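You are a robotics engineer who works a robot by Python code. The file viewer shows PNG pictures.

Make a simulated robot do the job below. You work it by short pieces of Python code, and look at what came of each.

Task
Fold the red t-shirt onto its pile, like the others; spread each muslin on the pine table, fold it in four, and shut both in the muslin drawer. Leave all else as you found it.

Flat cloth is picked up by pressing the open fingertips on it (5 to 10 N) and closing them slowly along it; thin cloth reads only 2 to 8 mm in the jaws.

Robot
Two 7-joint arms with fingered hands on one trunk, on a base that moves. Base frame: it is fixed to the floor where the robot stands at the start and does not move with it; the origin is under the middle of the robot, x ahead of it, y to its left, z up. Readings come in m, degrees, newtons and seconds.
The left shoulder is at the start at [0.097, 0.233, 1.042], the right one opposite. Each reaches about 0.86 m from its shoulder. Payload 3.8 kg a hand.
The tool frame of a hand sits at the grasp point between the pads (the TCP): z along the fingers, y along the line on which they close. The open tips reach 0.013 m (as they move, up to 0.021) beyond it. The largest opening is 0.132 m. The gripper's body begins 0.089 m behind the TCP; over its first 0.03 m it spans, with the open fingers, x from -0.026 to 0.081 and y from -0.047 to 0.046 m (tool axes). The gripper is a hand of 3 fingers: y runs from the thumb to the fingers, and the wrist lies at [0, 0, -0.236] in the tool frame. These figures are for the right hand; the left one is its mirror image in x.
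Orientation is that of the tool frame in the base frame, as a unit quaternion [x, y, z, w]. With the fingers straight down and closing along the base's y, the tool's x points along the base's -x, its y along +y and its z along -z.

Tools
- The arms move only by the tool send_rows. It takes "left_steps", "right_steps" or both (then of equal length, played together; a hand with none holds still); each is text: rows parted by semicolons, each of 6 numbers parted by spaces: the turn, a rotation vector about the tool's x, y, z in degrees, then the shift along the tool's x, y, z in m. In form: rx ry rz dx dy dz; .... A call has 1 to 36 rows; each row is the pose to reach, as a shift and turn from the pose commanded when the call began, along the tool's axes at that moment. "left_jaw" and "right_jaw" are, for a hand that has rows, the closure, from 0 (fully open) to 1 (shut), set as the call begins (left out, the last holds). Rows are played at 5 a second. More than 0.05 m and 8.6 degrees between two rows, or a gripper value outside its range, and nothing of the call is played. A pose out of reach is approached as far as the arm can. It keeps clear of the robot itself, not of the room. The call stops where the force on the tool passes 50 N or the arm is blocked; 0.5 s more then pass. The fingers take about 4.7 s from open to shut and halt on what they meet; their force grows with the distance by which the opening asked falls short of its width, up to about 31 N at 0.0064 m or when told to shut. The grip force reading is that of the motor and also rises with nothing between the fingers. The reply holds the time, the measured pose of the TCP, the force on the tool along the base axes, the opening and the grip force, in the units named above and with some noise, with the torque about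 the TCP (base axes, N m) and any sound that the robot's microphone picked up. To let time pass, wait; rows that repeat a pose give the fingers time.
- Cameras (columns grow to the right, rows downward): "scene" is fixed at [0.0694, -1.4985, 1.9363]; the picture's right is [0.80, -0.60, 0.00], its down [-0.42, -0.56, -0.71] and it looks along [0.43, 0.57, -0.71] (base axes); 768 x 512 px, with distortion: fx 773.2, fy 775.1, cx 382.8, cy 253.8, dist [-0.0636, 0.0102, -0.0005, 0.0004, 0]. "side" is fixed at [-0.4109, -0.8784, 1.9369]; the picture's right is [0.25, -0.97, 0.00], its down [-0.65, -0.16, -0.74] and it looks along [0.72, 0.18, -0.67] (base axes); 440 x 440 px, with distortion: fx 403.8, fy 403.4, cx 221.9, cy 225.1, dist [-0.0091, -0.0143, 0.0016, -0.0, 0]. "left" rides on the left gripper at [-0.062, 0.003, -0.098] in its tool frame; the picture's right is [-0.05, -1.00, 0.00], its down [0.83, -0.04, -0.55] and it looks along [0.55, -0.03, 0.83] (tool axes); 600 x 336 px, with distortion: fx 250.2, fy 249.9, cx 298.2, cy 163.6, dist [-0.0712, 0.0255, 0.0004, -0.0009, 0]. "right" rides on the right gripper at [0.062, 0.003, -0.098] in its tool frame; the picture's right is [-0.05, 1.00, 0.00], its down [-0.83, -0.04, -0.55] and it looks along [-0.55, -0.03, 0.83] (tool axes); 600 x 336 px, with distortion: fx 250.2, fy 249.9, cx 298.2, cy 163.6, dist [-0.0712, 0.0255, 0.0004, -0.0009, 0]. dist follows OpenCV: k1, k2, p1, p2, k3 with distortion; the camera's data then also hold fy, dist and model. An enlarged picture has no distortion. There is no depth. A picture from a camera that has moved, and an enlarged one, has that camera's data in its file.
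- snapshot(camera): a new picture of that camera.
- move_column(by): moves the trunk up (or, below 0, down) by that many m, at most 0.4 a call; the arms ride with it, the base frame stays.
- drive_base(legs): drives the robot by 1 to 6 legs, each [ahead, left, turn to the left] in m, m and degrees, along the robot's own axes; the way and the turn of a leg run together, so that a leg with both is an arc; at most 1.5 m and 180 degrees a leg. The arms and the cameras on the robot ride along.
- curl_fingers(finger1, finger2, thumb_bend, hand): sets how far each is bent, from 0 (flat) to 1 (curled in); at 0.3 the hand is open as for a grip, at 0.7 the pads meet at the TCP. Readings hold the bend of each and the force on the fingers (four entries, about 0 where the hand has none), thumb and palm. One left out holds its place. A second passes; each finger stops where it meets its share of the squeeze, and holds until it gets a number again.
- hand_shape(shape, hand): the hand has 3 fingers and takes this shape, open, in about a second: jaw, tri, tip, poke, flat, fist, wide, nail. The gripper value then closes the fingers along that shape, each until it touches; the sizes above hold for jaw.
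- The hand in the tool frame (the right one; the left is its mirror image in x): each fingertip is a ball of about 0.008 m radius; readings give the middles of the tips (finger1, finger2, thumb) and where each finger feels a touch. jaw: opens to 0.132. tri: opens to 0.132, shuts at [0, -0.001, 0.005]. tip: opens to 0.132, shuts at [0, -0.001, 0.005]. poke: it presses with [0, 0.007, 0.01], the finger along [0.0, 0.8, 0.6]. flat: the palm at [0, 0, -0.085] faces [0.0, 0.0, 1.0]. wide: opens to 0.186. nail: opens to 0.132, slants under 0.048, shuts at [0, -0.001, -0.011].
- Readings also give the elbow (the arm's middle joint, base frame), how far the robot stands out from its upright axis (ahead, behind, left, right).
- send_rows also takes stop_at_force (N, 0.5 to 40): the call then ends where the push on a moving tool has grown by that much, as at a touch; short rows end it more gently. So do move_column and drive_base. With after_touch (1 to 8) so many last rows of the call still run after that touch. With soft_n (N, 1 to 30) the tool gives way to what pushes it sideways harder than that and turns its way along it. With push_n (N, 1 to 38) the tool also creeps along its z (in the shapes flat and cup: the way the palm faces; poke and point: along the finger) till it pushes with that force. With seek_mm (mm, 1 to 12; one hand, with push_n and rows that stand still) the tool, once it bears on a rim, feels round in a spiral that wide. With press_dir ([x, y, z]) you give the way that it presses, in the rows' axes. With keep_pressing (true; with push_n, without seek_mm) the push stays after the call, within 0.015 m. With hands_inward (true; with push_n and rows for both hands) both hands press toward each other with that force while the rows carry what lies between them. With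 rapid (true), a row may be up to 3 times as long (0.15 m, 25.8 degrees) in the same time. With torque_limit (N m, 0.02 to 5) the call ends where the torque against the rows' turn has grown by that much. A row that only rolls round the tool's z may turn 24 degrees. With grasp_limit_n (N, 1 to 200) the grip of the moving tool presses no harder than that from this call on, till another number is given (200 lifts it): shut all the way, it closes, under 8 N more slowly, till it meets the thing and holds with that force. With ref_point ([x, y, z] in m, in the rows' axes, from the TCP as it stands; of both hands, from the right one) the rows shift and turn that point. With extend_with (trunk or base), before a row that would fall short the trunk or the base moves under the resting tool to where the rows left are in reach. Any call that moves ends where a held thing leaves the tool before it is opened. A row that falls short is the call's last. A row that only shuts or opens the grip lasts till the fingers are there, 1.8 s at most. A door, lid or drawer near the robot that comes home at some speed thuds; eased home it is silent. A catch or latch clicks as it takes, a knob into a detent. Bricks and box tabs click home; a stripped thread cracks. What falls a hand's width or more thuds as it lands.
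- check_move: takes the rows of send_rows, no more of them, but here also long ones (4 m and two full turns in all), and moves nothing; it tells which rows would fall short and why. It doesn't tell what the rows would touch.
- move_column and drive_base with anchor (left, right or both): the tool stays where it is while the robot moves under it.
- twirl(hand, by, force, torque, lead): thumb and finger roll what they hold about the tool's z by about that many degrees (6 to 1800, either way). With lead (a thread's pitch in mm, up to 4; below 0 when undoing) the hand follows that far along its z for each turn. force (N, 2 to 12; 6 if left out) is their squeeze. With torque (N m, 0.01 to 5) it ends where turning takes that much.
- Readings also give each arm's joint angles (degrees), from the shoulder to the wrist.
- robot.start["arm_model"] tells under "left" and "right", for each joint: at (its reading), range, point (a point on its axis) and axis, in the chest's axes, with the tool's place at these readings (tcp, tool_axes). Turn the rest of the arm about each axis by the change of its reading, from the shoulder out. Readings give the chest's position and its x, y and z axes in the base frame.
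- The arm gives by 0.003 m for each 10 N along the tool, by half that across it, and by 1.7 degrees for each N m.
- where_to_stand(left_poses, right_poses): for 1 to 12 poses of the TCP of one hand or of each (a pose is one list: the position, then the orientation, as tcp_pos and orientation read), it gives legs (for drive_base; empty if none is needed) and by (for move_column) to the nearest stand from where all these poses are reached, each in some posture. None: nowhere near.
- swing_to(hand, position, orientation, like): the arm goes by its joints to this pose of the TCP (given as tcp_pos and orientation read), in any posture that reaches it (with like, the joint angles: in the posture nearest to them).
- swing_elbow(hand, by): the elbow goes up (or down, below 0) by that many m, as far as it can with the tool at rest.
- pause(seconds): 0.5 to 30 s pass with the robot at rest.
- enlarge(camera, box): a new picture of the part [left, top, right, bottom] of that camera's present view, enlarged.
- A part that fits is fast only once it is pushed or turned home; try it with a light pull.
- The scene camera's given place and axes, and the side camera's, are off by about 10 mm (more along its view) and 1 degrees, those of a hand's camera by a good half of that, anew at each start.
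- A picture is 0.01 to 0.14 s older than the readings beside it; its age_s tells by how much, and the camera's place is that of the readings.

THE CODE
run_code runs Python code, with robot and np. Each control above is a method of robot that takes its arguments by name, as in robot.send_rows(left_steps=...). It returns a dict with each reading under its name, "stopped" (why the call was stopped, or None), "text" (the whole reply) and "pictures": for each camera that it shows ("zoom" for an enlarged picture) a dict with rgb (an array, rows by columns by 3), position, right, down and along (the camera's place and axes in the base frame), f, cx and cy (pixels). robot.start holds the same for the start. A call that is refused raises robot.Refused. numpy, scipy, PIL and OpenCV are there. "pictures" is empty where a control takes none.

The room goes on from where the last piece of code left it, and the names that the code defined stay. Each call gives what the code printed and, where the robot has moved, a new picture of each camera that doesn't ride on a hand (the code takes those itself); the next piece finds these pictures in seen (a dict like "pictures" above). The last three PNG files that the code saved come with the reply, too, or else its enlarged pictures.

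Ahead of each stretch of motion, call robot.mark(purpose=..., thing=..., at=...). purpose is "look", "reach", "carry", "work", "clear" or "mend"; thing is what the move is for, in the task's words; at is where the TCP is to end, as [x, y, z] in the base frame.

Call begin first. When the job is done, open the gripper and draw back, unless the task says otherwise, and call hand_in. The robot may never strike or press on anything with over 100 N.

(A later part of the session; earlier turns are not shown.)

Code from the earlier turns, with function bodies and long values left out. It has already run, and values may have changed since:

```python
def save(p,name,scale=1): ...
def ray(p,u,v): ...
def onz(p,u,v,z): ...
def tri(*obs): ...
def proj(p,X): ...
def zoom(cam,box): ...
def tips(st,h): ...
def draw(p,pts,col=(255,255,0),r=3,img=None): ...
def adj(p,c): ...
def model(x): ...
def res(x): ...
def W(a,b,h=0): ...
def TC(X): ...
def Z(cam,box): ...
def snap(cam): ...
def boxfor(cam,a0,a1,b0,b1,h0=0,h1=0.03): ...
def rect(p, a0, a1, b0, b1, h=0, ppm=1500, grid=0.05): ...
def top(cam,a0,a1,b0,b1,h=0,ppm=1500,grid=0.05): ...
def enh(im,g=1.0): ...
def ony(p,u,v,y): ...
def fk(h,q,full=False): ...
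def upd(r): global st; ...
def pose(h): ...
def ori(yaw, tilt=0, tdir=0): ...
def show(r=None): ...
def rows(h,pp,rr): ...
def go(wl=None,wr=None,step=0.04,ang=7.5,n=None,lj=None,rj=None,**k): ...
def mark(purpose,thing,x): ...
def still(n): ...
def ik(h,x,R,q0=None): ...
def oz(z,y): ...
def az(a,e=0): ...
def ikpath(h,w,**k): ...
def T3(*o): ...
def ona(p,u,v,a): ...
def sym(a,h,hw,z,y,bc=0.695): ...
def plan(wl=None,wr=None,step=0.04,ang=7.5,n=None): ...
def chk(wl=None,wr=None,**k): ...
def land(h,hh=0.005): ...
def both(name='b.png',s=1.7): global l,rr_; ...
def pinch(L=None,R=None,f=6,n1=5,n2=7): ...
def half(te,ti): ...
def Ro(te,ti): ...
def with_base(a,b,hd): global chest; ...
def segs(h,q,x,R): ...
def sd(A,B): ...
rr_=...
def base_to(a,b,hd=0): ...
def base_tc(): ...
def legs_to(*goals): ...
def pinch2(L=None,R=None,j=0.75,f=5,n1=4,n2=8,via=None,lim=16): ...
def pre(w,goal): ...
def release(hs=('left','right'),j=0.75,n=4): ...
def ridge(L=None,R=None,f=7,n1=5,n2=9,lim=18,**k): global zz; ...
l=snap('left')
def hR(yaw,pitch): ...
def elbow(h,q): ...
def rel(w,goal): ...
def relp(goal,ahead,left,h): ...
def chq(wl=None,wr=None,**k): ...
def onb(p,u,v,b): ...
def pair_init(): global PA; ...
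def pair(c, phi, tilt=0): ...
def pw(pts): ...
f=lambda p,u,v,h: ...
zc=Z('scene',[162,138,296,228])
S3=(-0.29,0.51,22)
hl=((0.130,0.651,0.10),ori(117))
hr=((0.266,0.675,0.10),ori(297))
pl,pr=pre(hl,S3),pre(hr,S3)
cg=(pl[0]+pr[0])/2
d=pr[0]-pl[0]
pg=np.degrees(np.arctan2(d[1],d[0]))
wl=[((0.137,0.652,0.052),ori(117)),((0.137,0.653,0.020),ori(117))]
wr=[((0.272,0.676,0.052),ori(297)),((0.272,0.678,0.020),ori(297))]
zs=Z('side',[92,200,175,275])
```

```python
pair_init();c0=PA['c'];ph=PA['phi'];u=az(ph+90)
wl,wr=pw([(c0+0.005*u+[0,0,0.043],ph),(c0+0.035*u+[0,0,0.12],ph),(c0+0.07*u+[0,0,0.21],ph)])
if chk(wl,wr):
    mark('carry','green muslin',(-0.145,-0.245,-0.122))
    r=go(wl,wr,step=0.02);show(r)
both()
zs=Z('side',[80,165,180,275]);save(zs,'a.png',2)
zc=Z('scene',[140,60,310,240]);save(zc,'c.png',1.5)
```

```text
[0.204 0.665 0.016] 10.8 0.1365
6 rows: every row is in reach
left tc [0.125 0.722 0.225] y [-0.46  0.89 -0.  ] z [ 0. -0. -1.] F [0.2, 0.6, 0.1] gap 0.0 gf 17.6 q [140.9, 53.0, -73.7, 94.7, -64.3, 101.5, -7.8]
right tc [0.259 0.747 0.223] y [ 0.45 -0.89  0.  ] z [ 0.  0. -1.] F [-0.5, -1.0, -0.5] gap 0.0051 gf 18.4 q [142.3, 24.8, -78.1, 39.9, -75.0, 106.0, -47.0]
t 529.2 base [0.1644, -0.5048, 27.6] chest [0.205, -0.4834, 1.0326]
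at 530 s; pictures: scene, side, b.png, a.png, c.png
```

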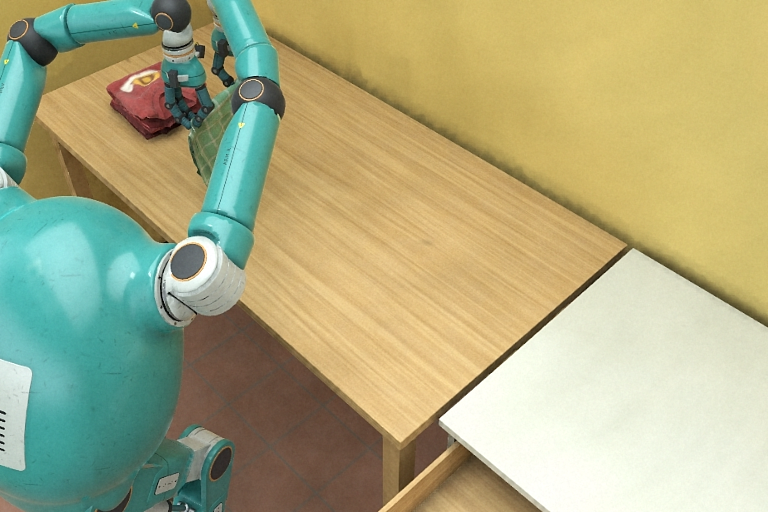

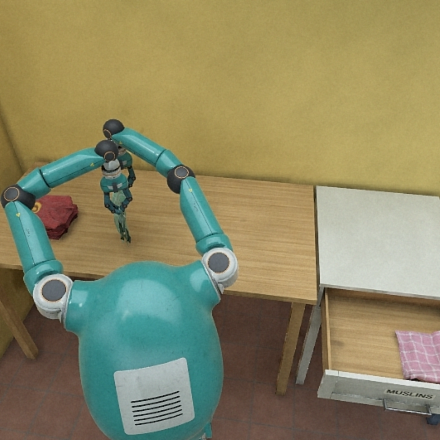

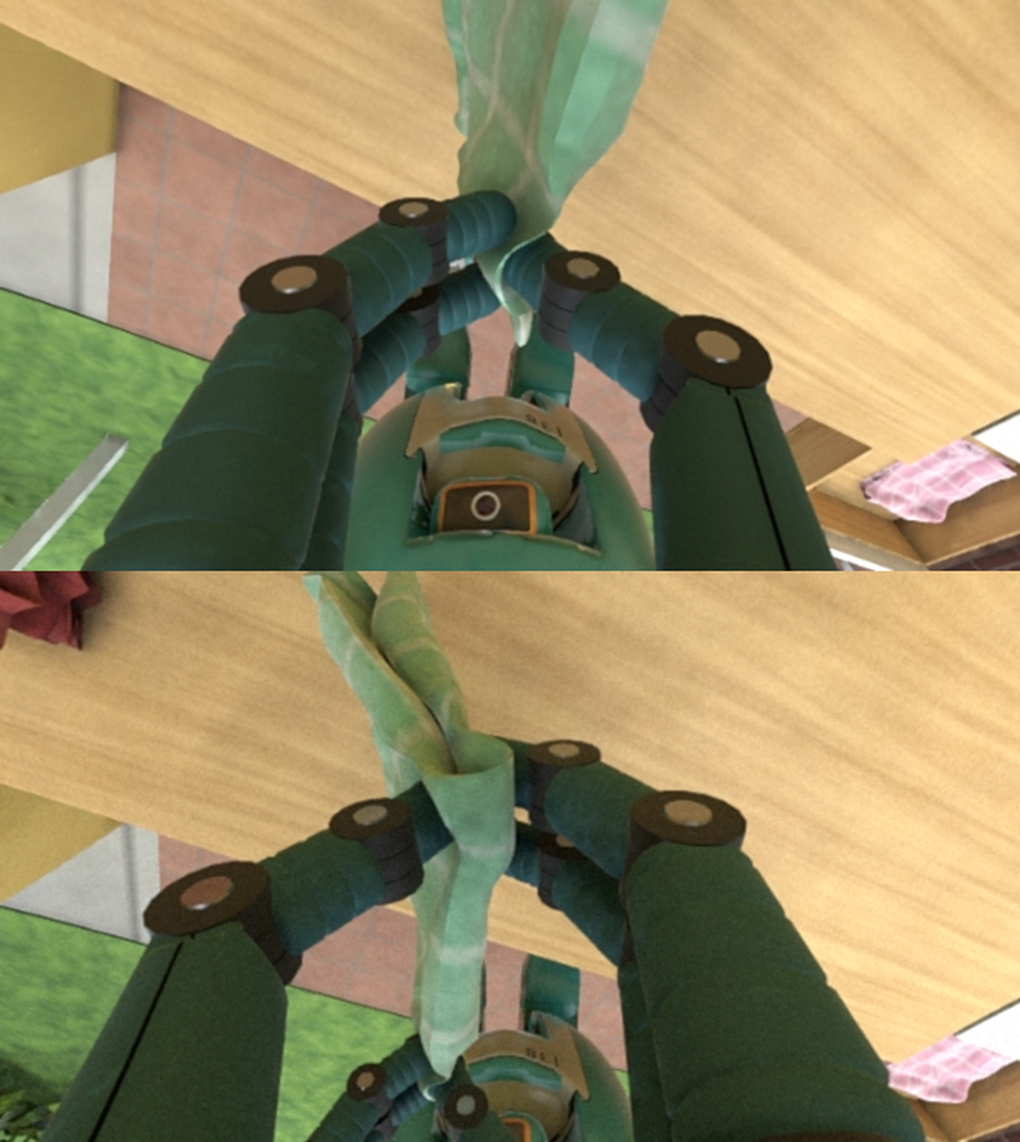

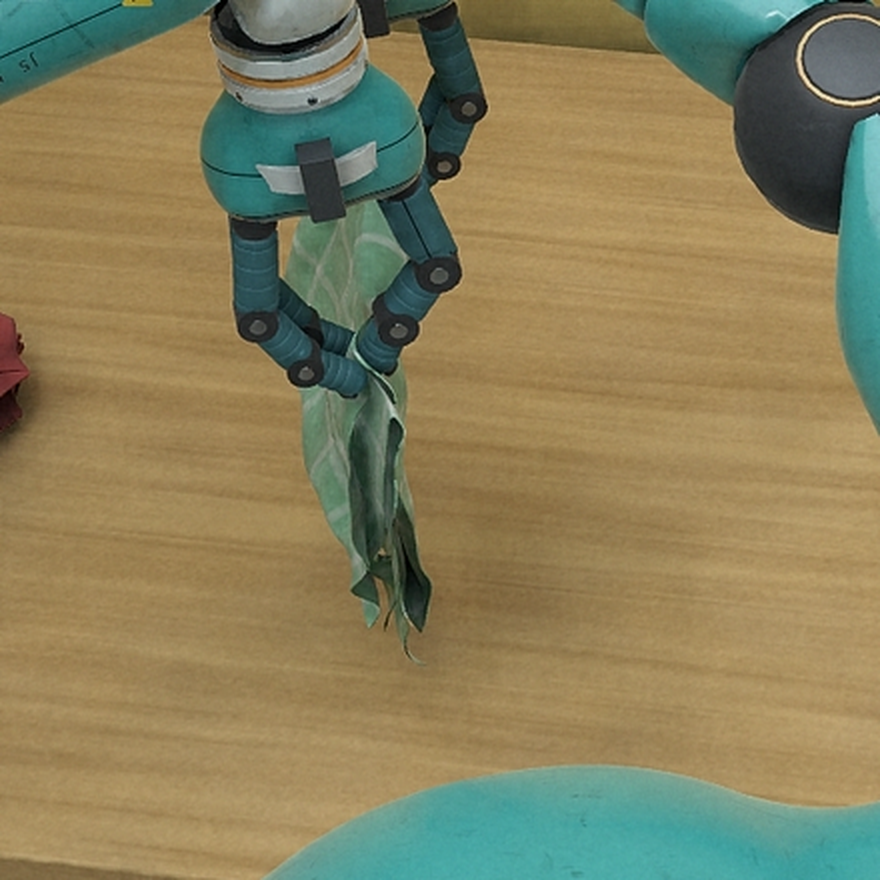

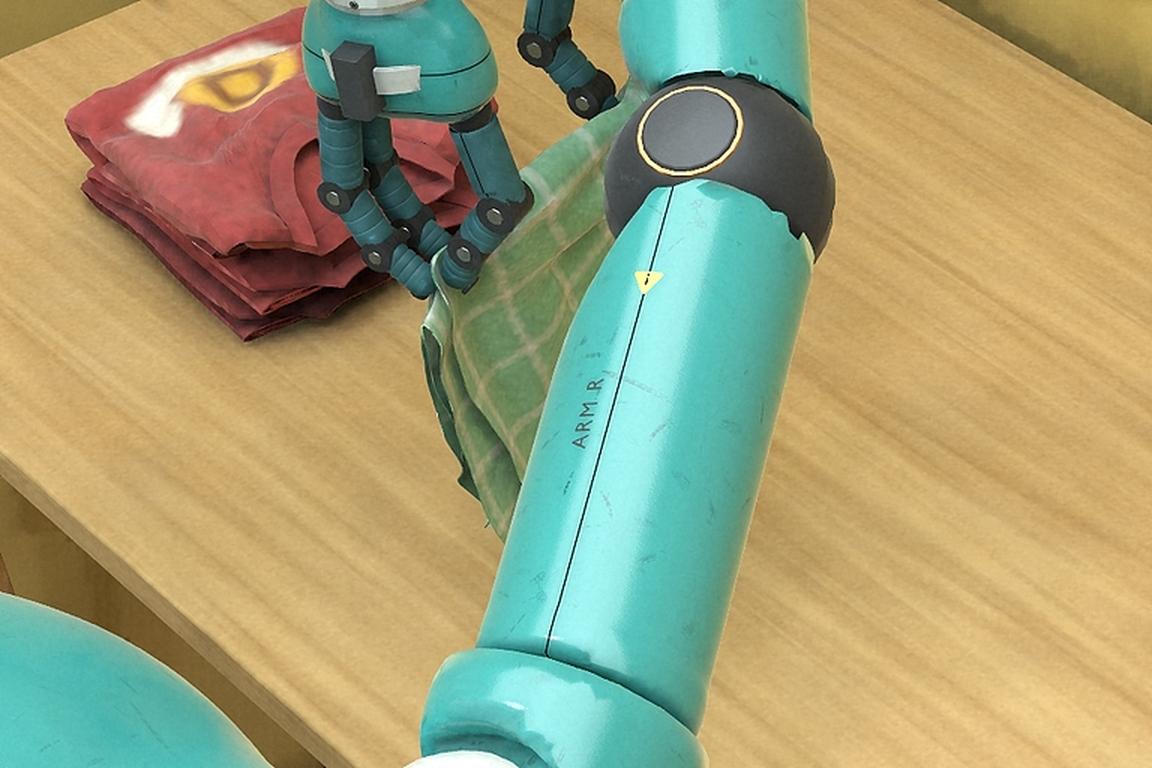

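```python
S4=(-0.545,-0.17,0);pair_init()
hov=pair((-0.04,-0.18,0.228),-90,0);pl,pr=pre(hov[0],S4),pre(hov[1],S4);cg=(pl[0]+pr[0])/2;pg=-90+base_tc()[1]-S4[2]
wl,wr=pw([(PA['c']+(cg-PA['c'])*t,PA['phi']+(pg-PA['phi'])*t) for t in np.linspace(0,1,9)[1:]])
if chk(wl,wr):
    r=go(wl,wr,ang=6.5);show(r)
    if not r['stopped']:
        r=upd(robot.drive_base(legs=legs_to((-0.545,0.14,6),S4)));show(r);print(base_tc())
both()
zs=Z('side',[320,200,440,330]);save(zs,'a.png',2)
zc=Z('scene',[380,320,620,512]);save(zc,'c.png',1.5)
```

```text
[0.192 0.734 0.224] 10.6 0.1358
11 rows: every row is in reach
left tc [0.162 0.743 0.229] y [ 0.79  0.61 -0.  ] z [-0.  0. -1.] F [-0.4, 0.2, 0.0] gap 0.0 gf 17.6 q [140.2, 50.5, -75.1, 84.6, -67.1, 103.4, -95.4]
right tc [0.212 0.616 0.227] y [-0.79 -0.61  0.  ] z [-0. -0. -1.] F [-0.3, 0.0, -0.1] gap 0.0048 gf 18.3 q [144.0, 55.1, -82.5, 87.2, -63.2, 99.6, 49.3]
t 533.1 base [0.1644, -0.5049, 27.6] chest [0.2049, -0.4838, 1.0338]
left tc [-0.043 -0.11   0.229] y [0.96 0.28 0.  ] z [ 0.  0. -1.] F [-0.2, 0.3, -0.1] gap 0.0 gf 17.9 q [140.2, 50.5, -75.1, 84.6, -67.1, 103.4, -95.2]
right tc [-0.043 -0.246  0.226] y [-0.96 -0.28  0.01] z [-0.01 -0.   -1.  ] F [-0.1, -0.1, 0.0] gap 0.0048 gf 18.0 q [143.9, 55.0, -82.4, 87.1, -63.2, 99.6, 49.1]
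t 539.5 base [-0.0244, -1.2013, 6.2] chest [0.0235, -1.1959, 1.0338]
(array([-0.552, -0.166]), np.float64(-0.1))
at 540 s; pictures: scene, side, b.png, a.png, c.png
```

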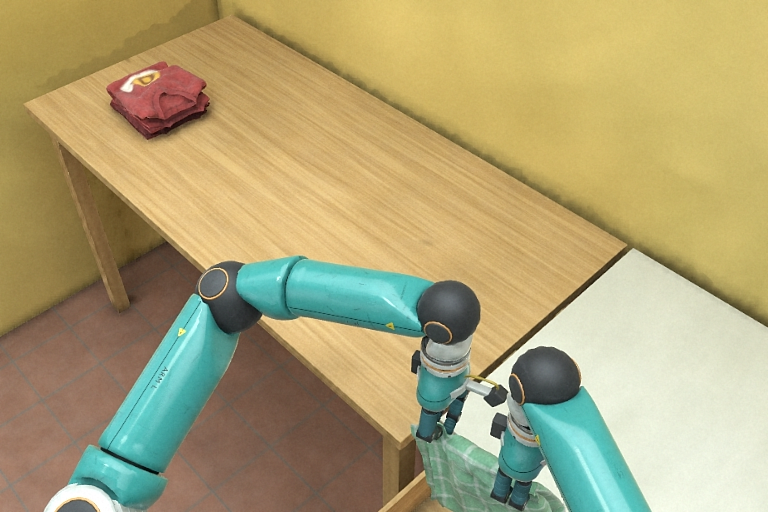

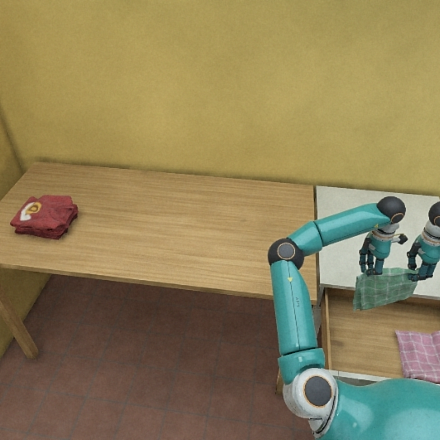

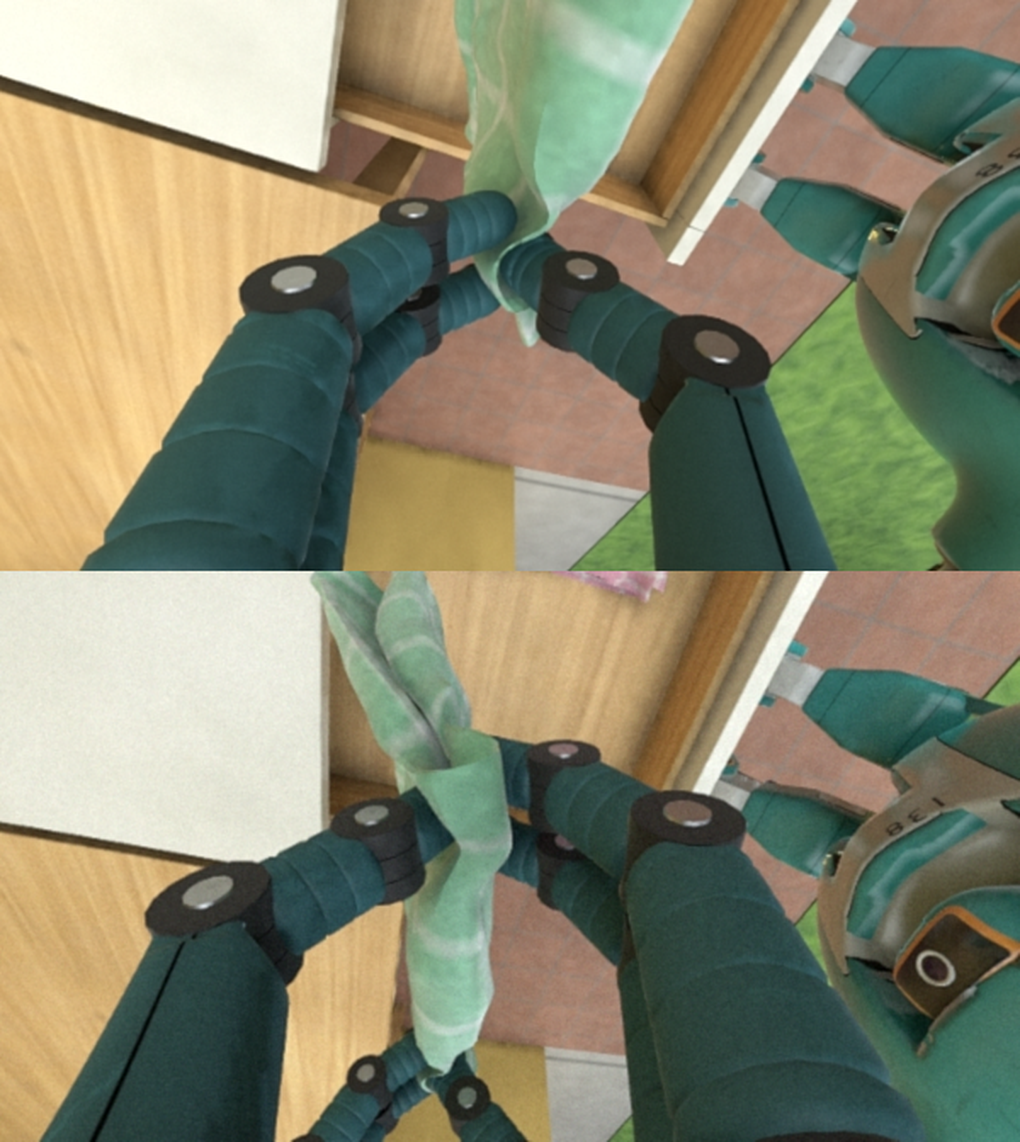

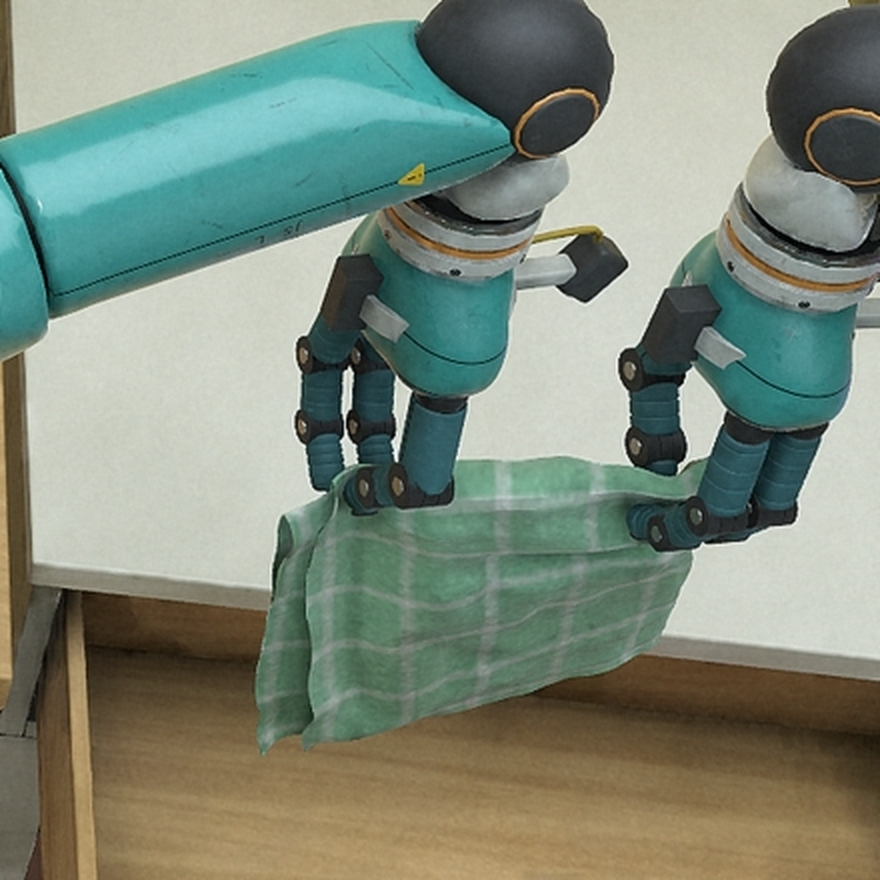

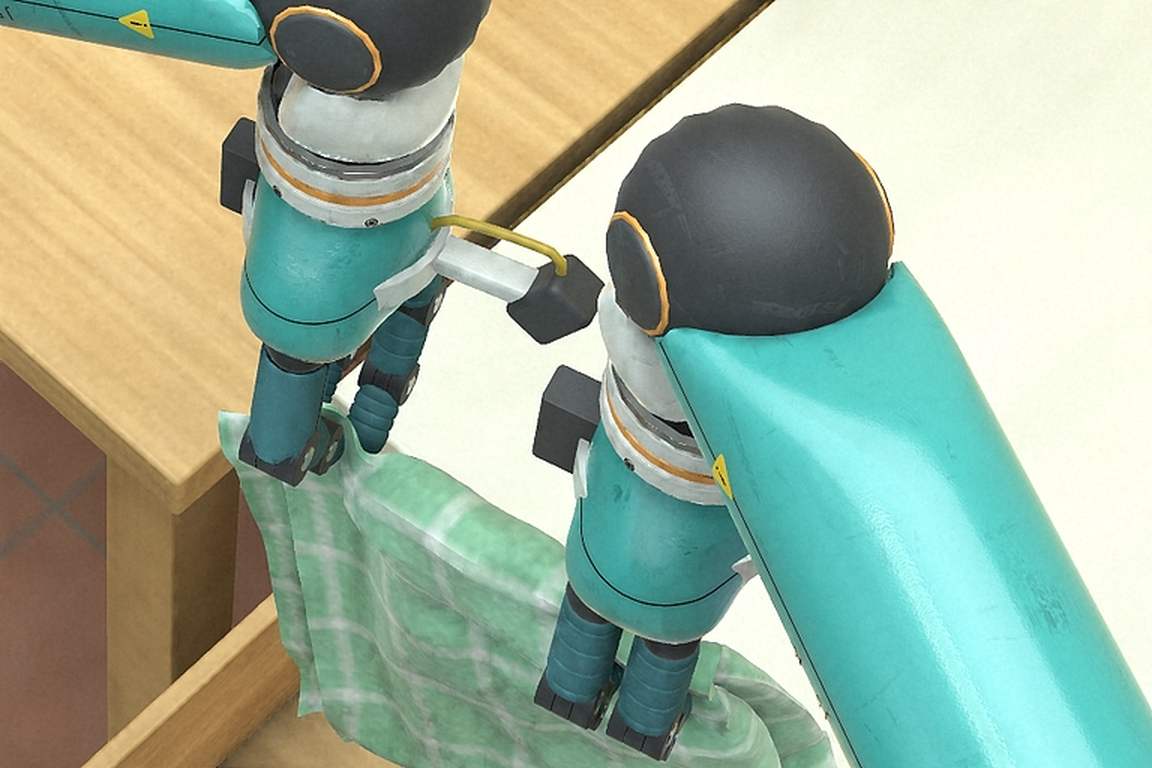

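```python
print('topL',T3((zc,220,412,1.5),(zs,283,517,2)),'botL',T3((zc,299,715,1.5),(zs,303,750,2)),T3((zc,299,715,1.5),(zs,263,752,2)))
print('right corners',[f(rr_,u,v-571,h) for u,v in((313,577),(425,574)) for h in(0.05,0.08)],[ona(zs,637/2,655/2,a).round(3) for a in(0,0.02,0.04)])
print('pink near',f(rr_,648,601-571,-0.14),f(rr_,560,573-571,-0.14),'left wall',f(l,665,218,-0.064),f(l,340,108,-0.064))
pair_init()
```

```text
topL (array([-0.0664, -0.0832,  0.2192]), [0.0004, 0.0004]) botL (array([-0.0639, -0.1275,  0.0555]), [0.002, 0.002]) (array([-0.0501, -0.117 ,  0.0283]), [0.0008, 0.0008])
right corners [array([ 0.074, -0.283,  0.05 ]), array([ 0.063, -0.286,  0.08 ]), array([ 0.013, -0.298,  0.05 ]), array([ 0.009, -0.299,  0.08 ])] [array([-0.   , -0.289,  0.075]), array([ 0.02 , -0.3  ,  0.051]), array([ 0.04 , -0.31 ,  0.028])]
pink near [-0.17  -0.318 -0.14 ] [-0.08 -0.32 -0.14] left wall [-0.238 -0.046 -0.064] [ 0.089 -0.045 -0.064]
[-0.043 -0.178  0.228] -90.1 0.1358
at 540 s; pictures: none, as the robot has not moved
```

```python
bb=-0.167
lay=[((-0.048,bb,0.17),-100,0),((-0.012,bb,0.10),-104,0),((0.033,bb,0.05),-104,0),((-0.015,bb,0.02),-101,1),((-0.07,bb,-0.027),-96,2),((-0.122,bb,-0.085),-92,3),((-0.155,bb,-0.124),-90,4)]
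wl,wr=pw(lay)
if chk(wl,wr):
    r=go(wl,wr,step=0.02);show(r)
both()
zs=Z('side',[320,280,440,385]);save(zs,'a.png',2)
save(np.hstack([rect(l,-0.26,0.12,-0.36,-0.02,-0.14,1600,0.05),rect(rr_,-0.26,0.12,-0.36,-0.02,-0.14,1600,0.05)]),'c.png',1.2)
```

```text
12 rows: every row is in reach
left tc [-0.155 -0.1   -0.123] y [0.96 0.28 0.06] z [ 0.07 -0.   -1.  ] F [-0.1, 0.4, 0.1] gap 0.0 gf 17.6 q [107.1, 49.4, -92.3, 121.6, -109.5, 73.7, -63.6]
right tc [-0.155 -0.235 -0.125] y [-0.96 -0.27 -0.06] z [ 0.06  0.   -1.  ] F [-0.2, -0.3, 0.1] gap 0.0048 gf 17.4 q [115.8, 48.5, -102.7, 121.3, -106.8, 65.1, 86.5]
t 545.1 base [-0.0244, -1.2015, 6.2] chest [0.0235, -1.1959, 1.0341]
at 545 s; pictures: scene, side, b.png, a.png, c.png
```

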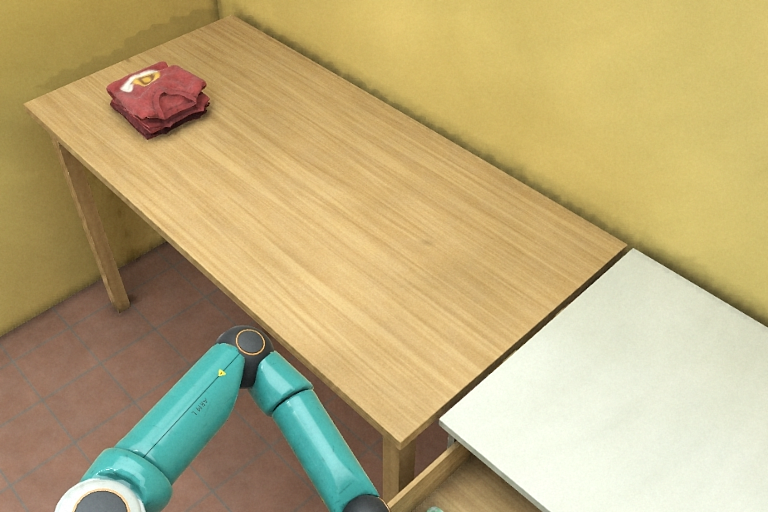

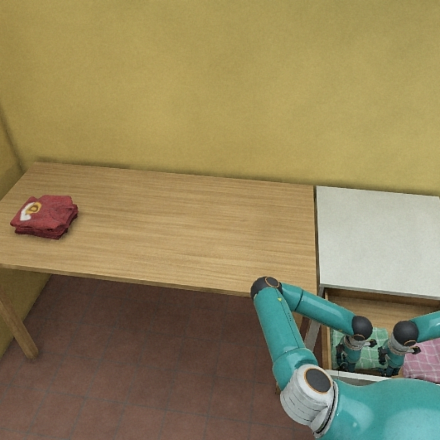

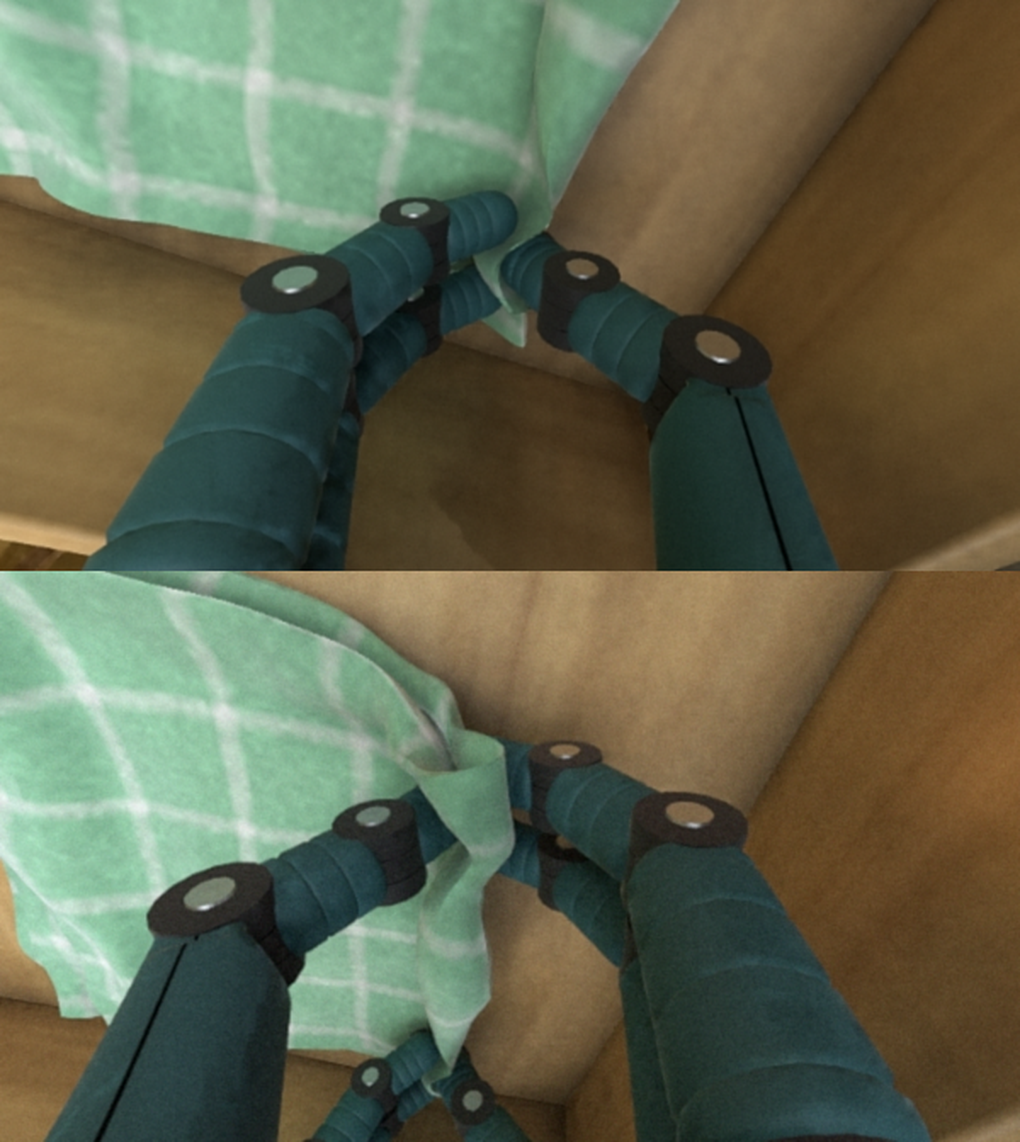

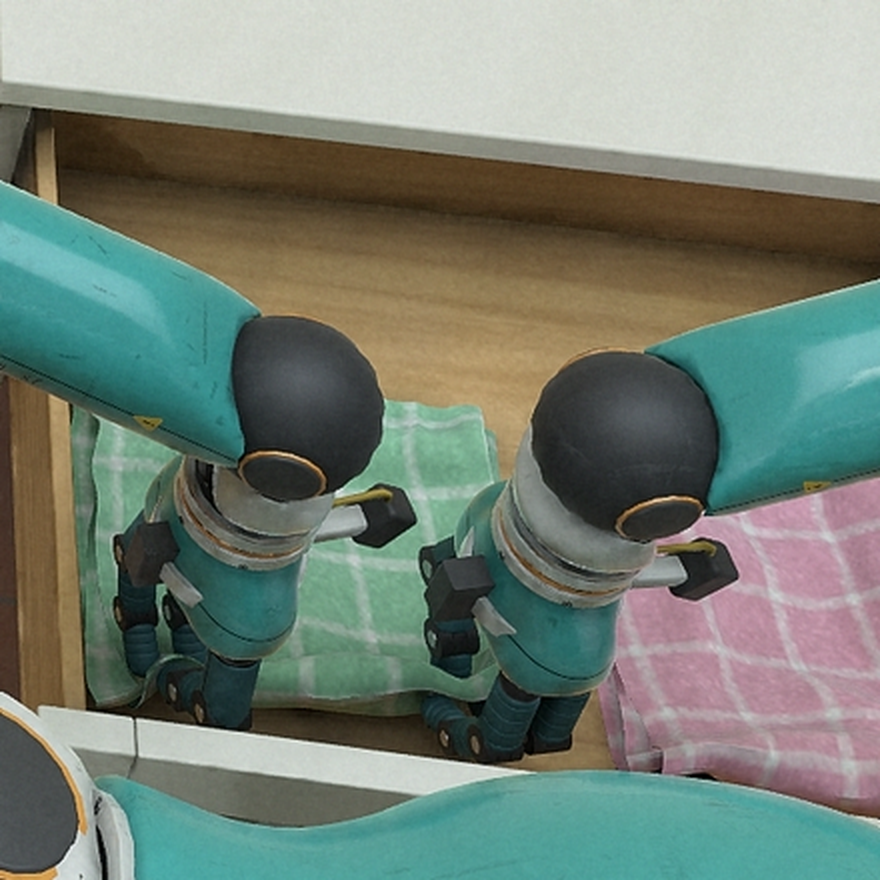

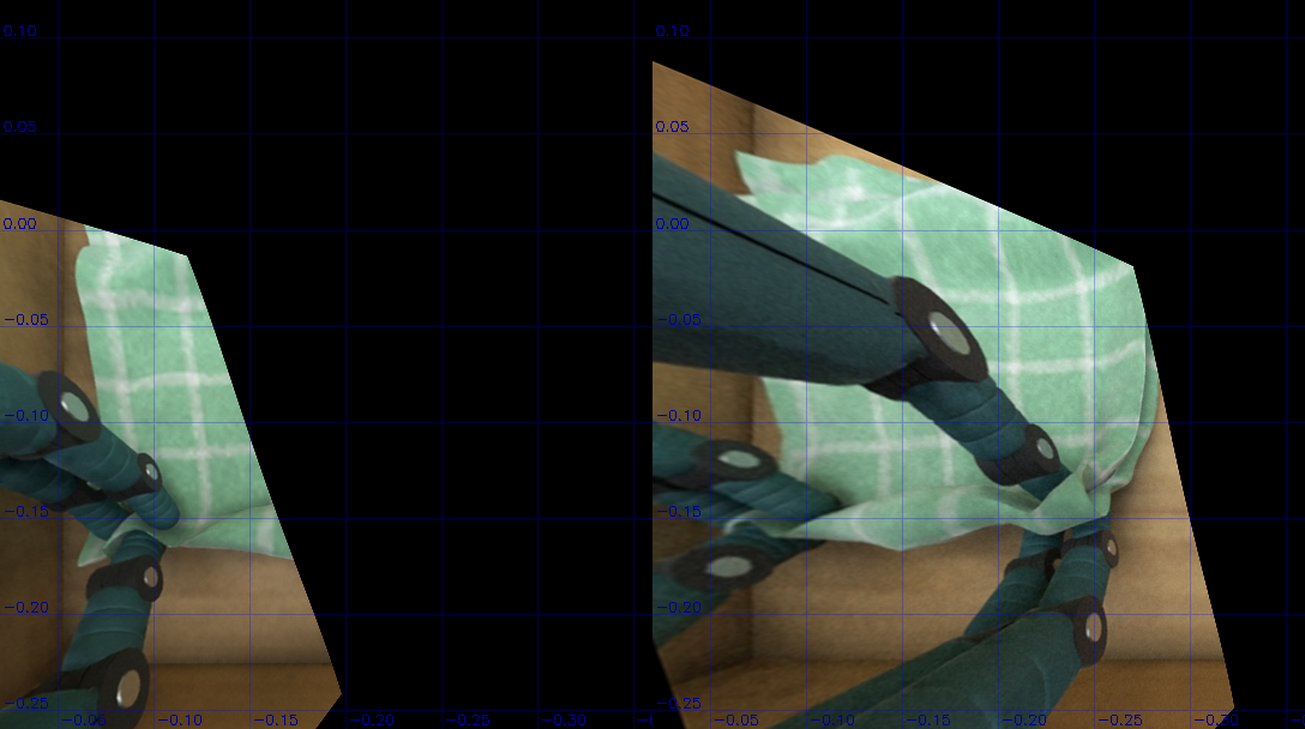

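```python
wl,wr=pw([((-0.159,bb,-0.10),-90,4),((-0.15,bb,-0.04),-90,2),((-0.11,bb,0.035),-90,0)])
if chk(wl,wr):
    mark('clear','green muslin',(-0.11,-0.235,0.035))
    r=release(j=0.75,n=4);show(r)
    r=go(wl,wr,step=0.018);show(r)
both()
zs=Z('side',[320,280,440,385]);save(zs,'a.png',2)
save(np.hstack([rect(l,-0.26,0.12,-0.36,-0.02,-0.14,1600,0.05),rect(rr_,-0.26,0.12,-0.36,-0.02,-0.14,1600,0.05)]),'c.png',1.2)
```

```text
5 rows: every row is in reach
left tc [-0.155 -0.099 -0.122] y [0.96 0.28 0.06] z [ 0.07  0.   -1.  ] F [-0.1, 0.4, 0.0] gap 0.0339 gf 0.3 q [107.1, 49.4, -92.3, 121.6, -109.4, 73.7, -63.7]
right tc [-0.155 -0.235 -0.125] y [-0.96 -0.27 -0.06] z [ 0.06  0.   -1.  ] F [-0.3, -0.5, 0.0] gap 0.033 gf 0.0 q [115.8, 48.6, -102.7, 121.3, -106.7, 65.1, 86.4]
t 546.6 base [-0.0244, -1.2015, 6.2] chest [0.0235, -1.1959, 1.0341]
left tc [-0.111 -0.099  0.037] y [0.96 0.28 0.01] z [ 0.01  0.   -1.  ] F [-0.4, 0.3, 0.0] gap 0.0339 gf 0.2 q [121.3, 55.7, -79.6, 115.1, -82.7, 84.9, -77.6]
right tc [-0.111 -0.234  0.033] y [-0.96 -0.28 -0.  ] z [ 0. -0. -1.] F [0.0, -0.3, 0.0] gap 0.033 gf 0.1 q [130.2, 56.2, -91.4, 115.0, -78.5, 76.6, 67.9]
t 549.1 base [-0.0244, -1.2015, 6.2] chest [0.0234, -1.1963, 1.0345]
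at 549 s; pictures: scene, side, b.png, a.png, c.png
```

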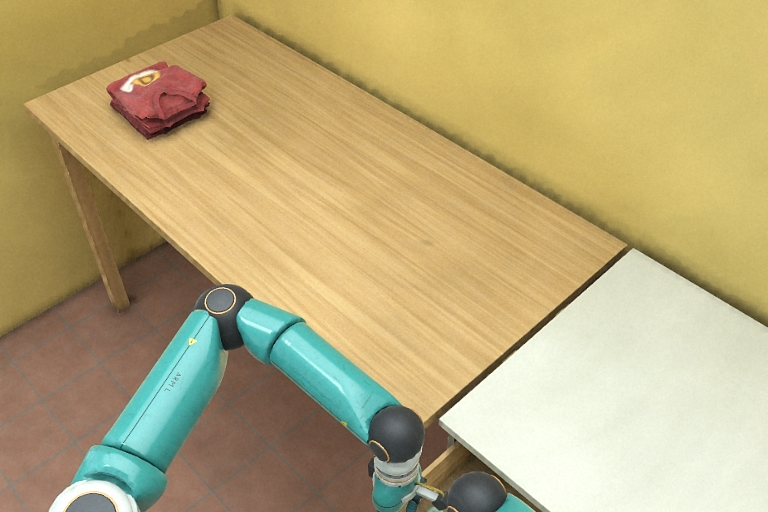

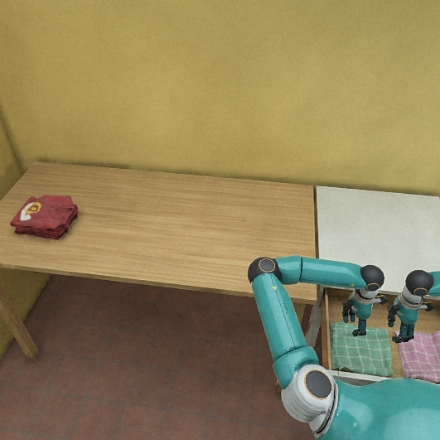

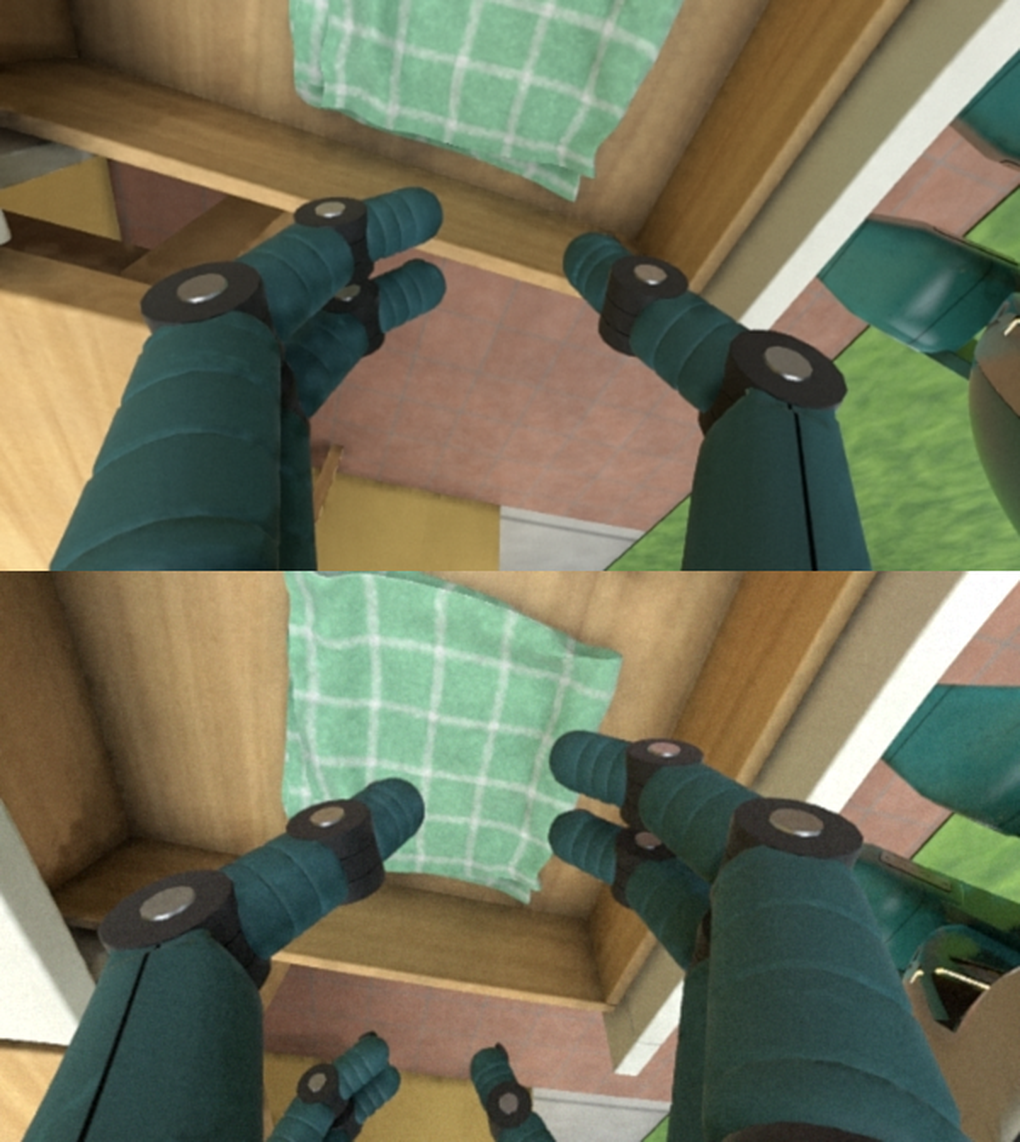

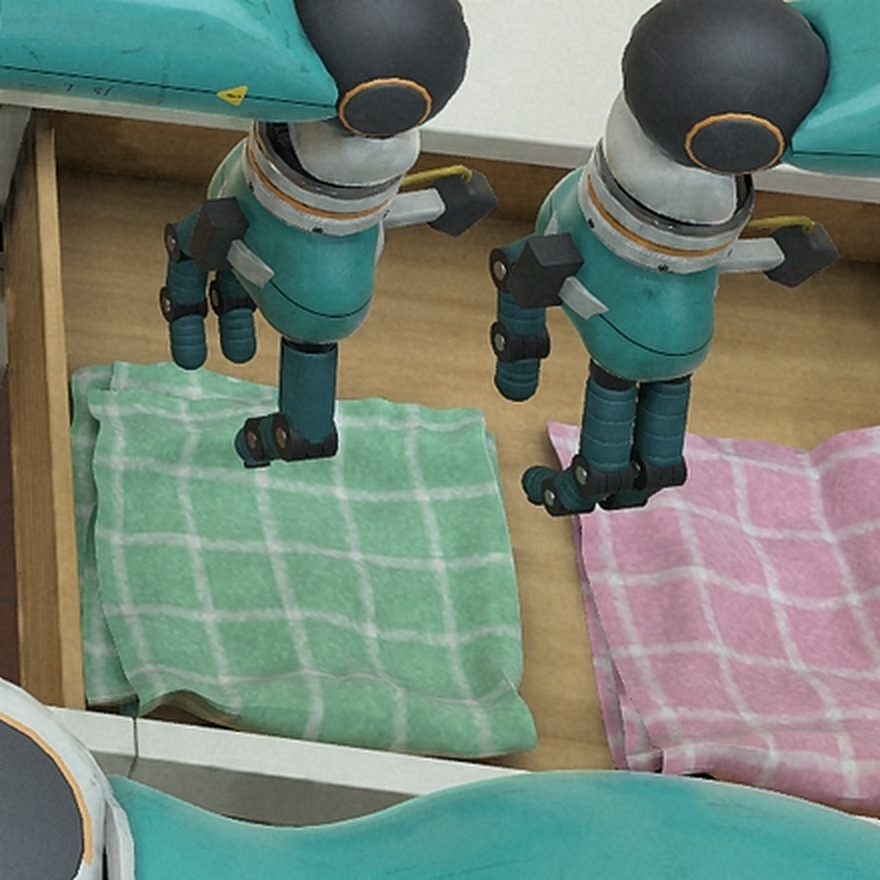

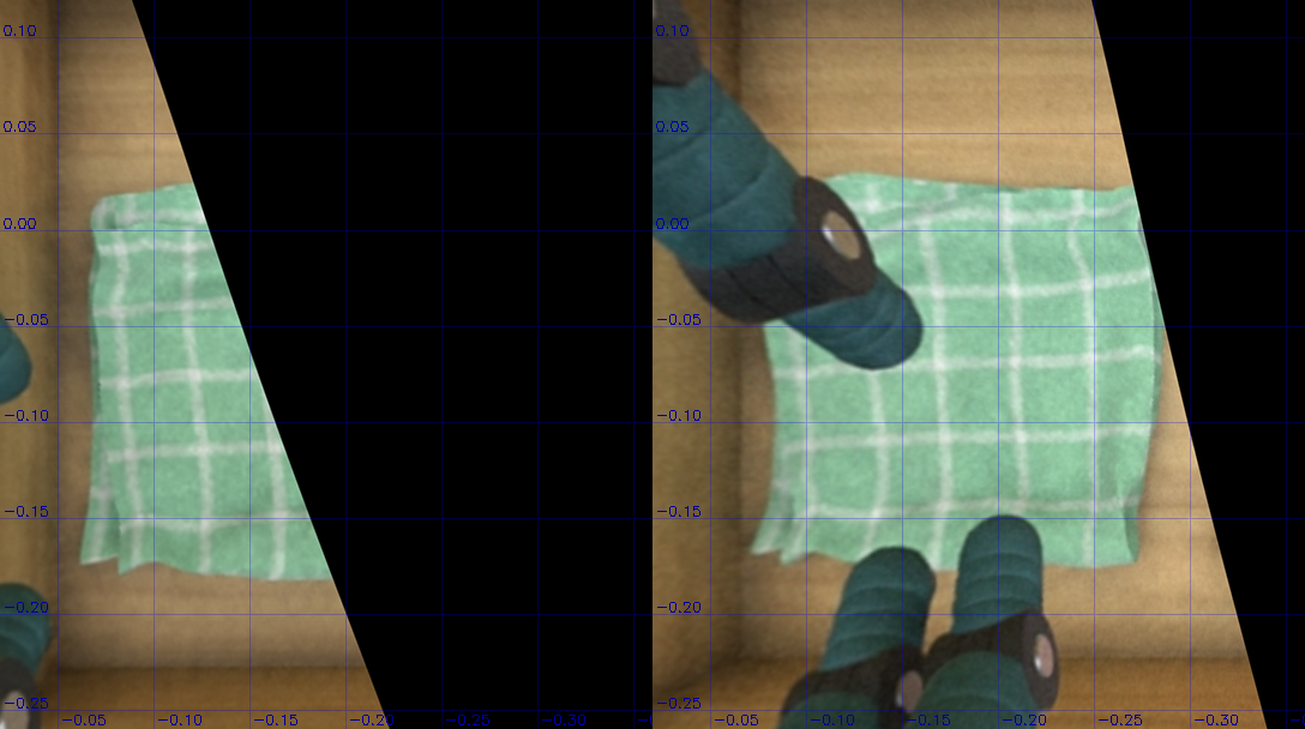

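```python
wl=[((-0.21,-0.20,0.045),ori(52,3,0)),((-0.292,-0.275,0.015),ori(86,8,0)),((-0.297,-0.285,-0.043),ori(90,10,0))]
wr=[((-0.11,-0.39,0.07),ori(215)),((-0.10,-0.52,0.10),ori(232)),((-0.10,-0.555,0.11),ori(236))]
push=[((-0.1,-0.285,-0.043),ori(90,20,0)),((0.06,-0.285,-0.043),ori(90,24,0))]
ok=chk(wl+push,wr+[(None,None)]*2)
if ok:
    mark('reach','muslin drawer',wl[-1][0])
    r=go(wl,wr,lj=0.95,step=0.03);show(r)
both()
zs=Z('side',[320,280,440,400]);save(zs,'a.png',2)
save(rect(rr_,-0.26,0.12,-0.56,-0.02,-0.135,1900,0.05),'c.png',1.1)
```

```text
21 rows: every row is in reach
left tc [-0.297 -0.285 -0.044] y [-0.  1.  0.] z [ 0.17  0.   -0.99] F [-0.4, 0.6, 0.4] gap 0.0068 gf 0.1 q [132.4, 9.9, -91.5, 116.7, -97.2, 77.4, 46.2]
right tc [-0.101 -0.556  0.11 ] y [-0.56 -0.83 -0.  ] z [-0.  0. -1.] F [-0.4, 0.0, 0.2] gap 0.033 gf 0.0 q [124.1, 104.1, -85.0, 110.5, -73.4, 91.1, -22.4]
t 551.9 base [-0.0244, -1.2015, 6.2] chest [0.0233, -1.1963, 1.0347]
at 552 s; pictures: scene, side, b.png, a.png, c.png
```

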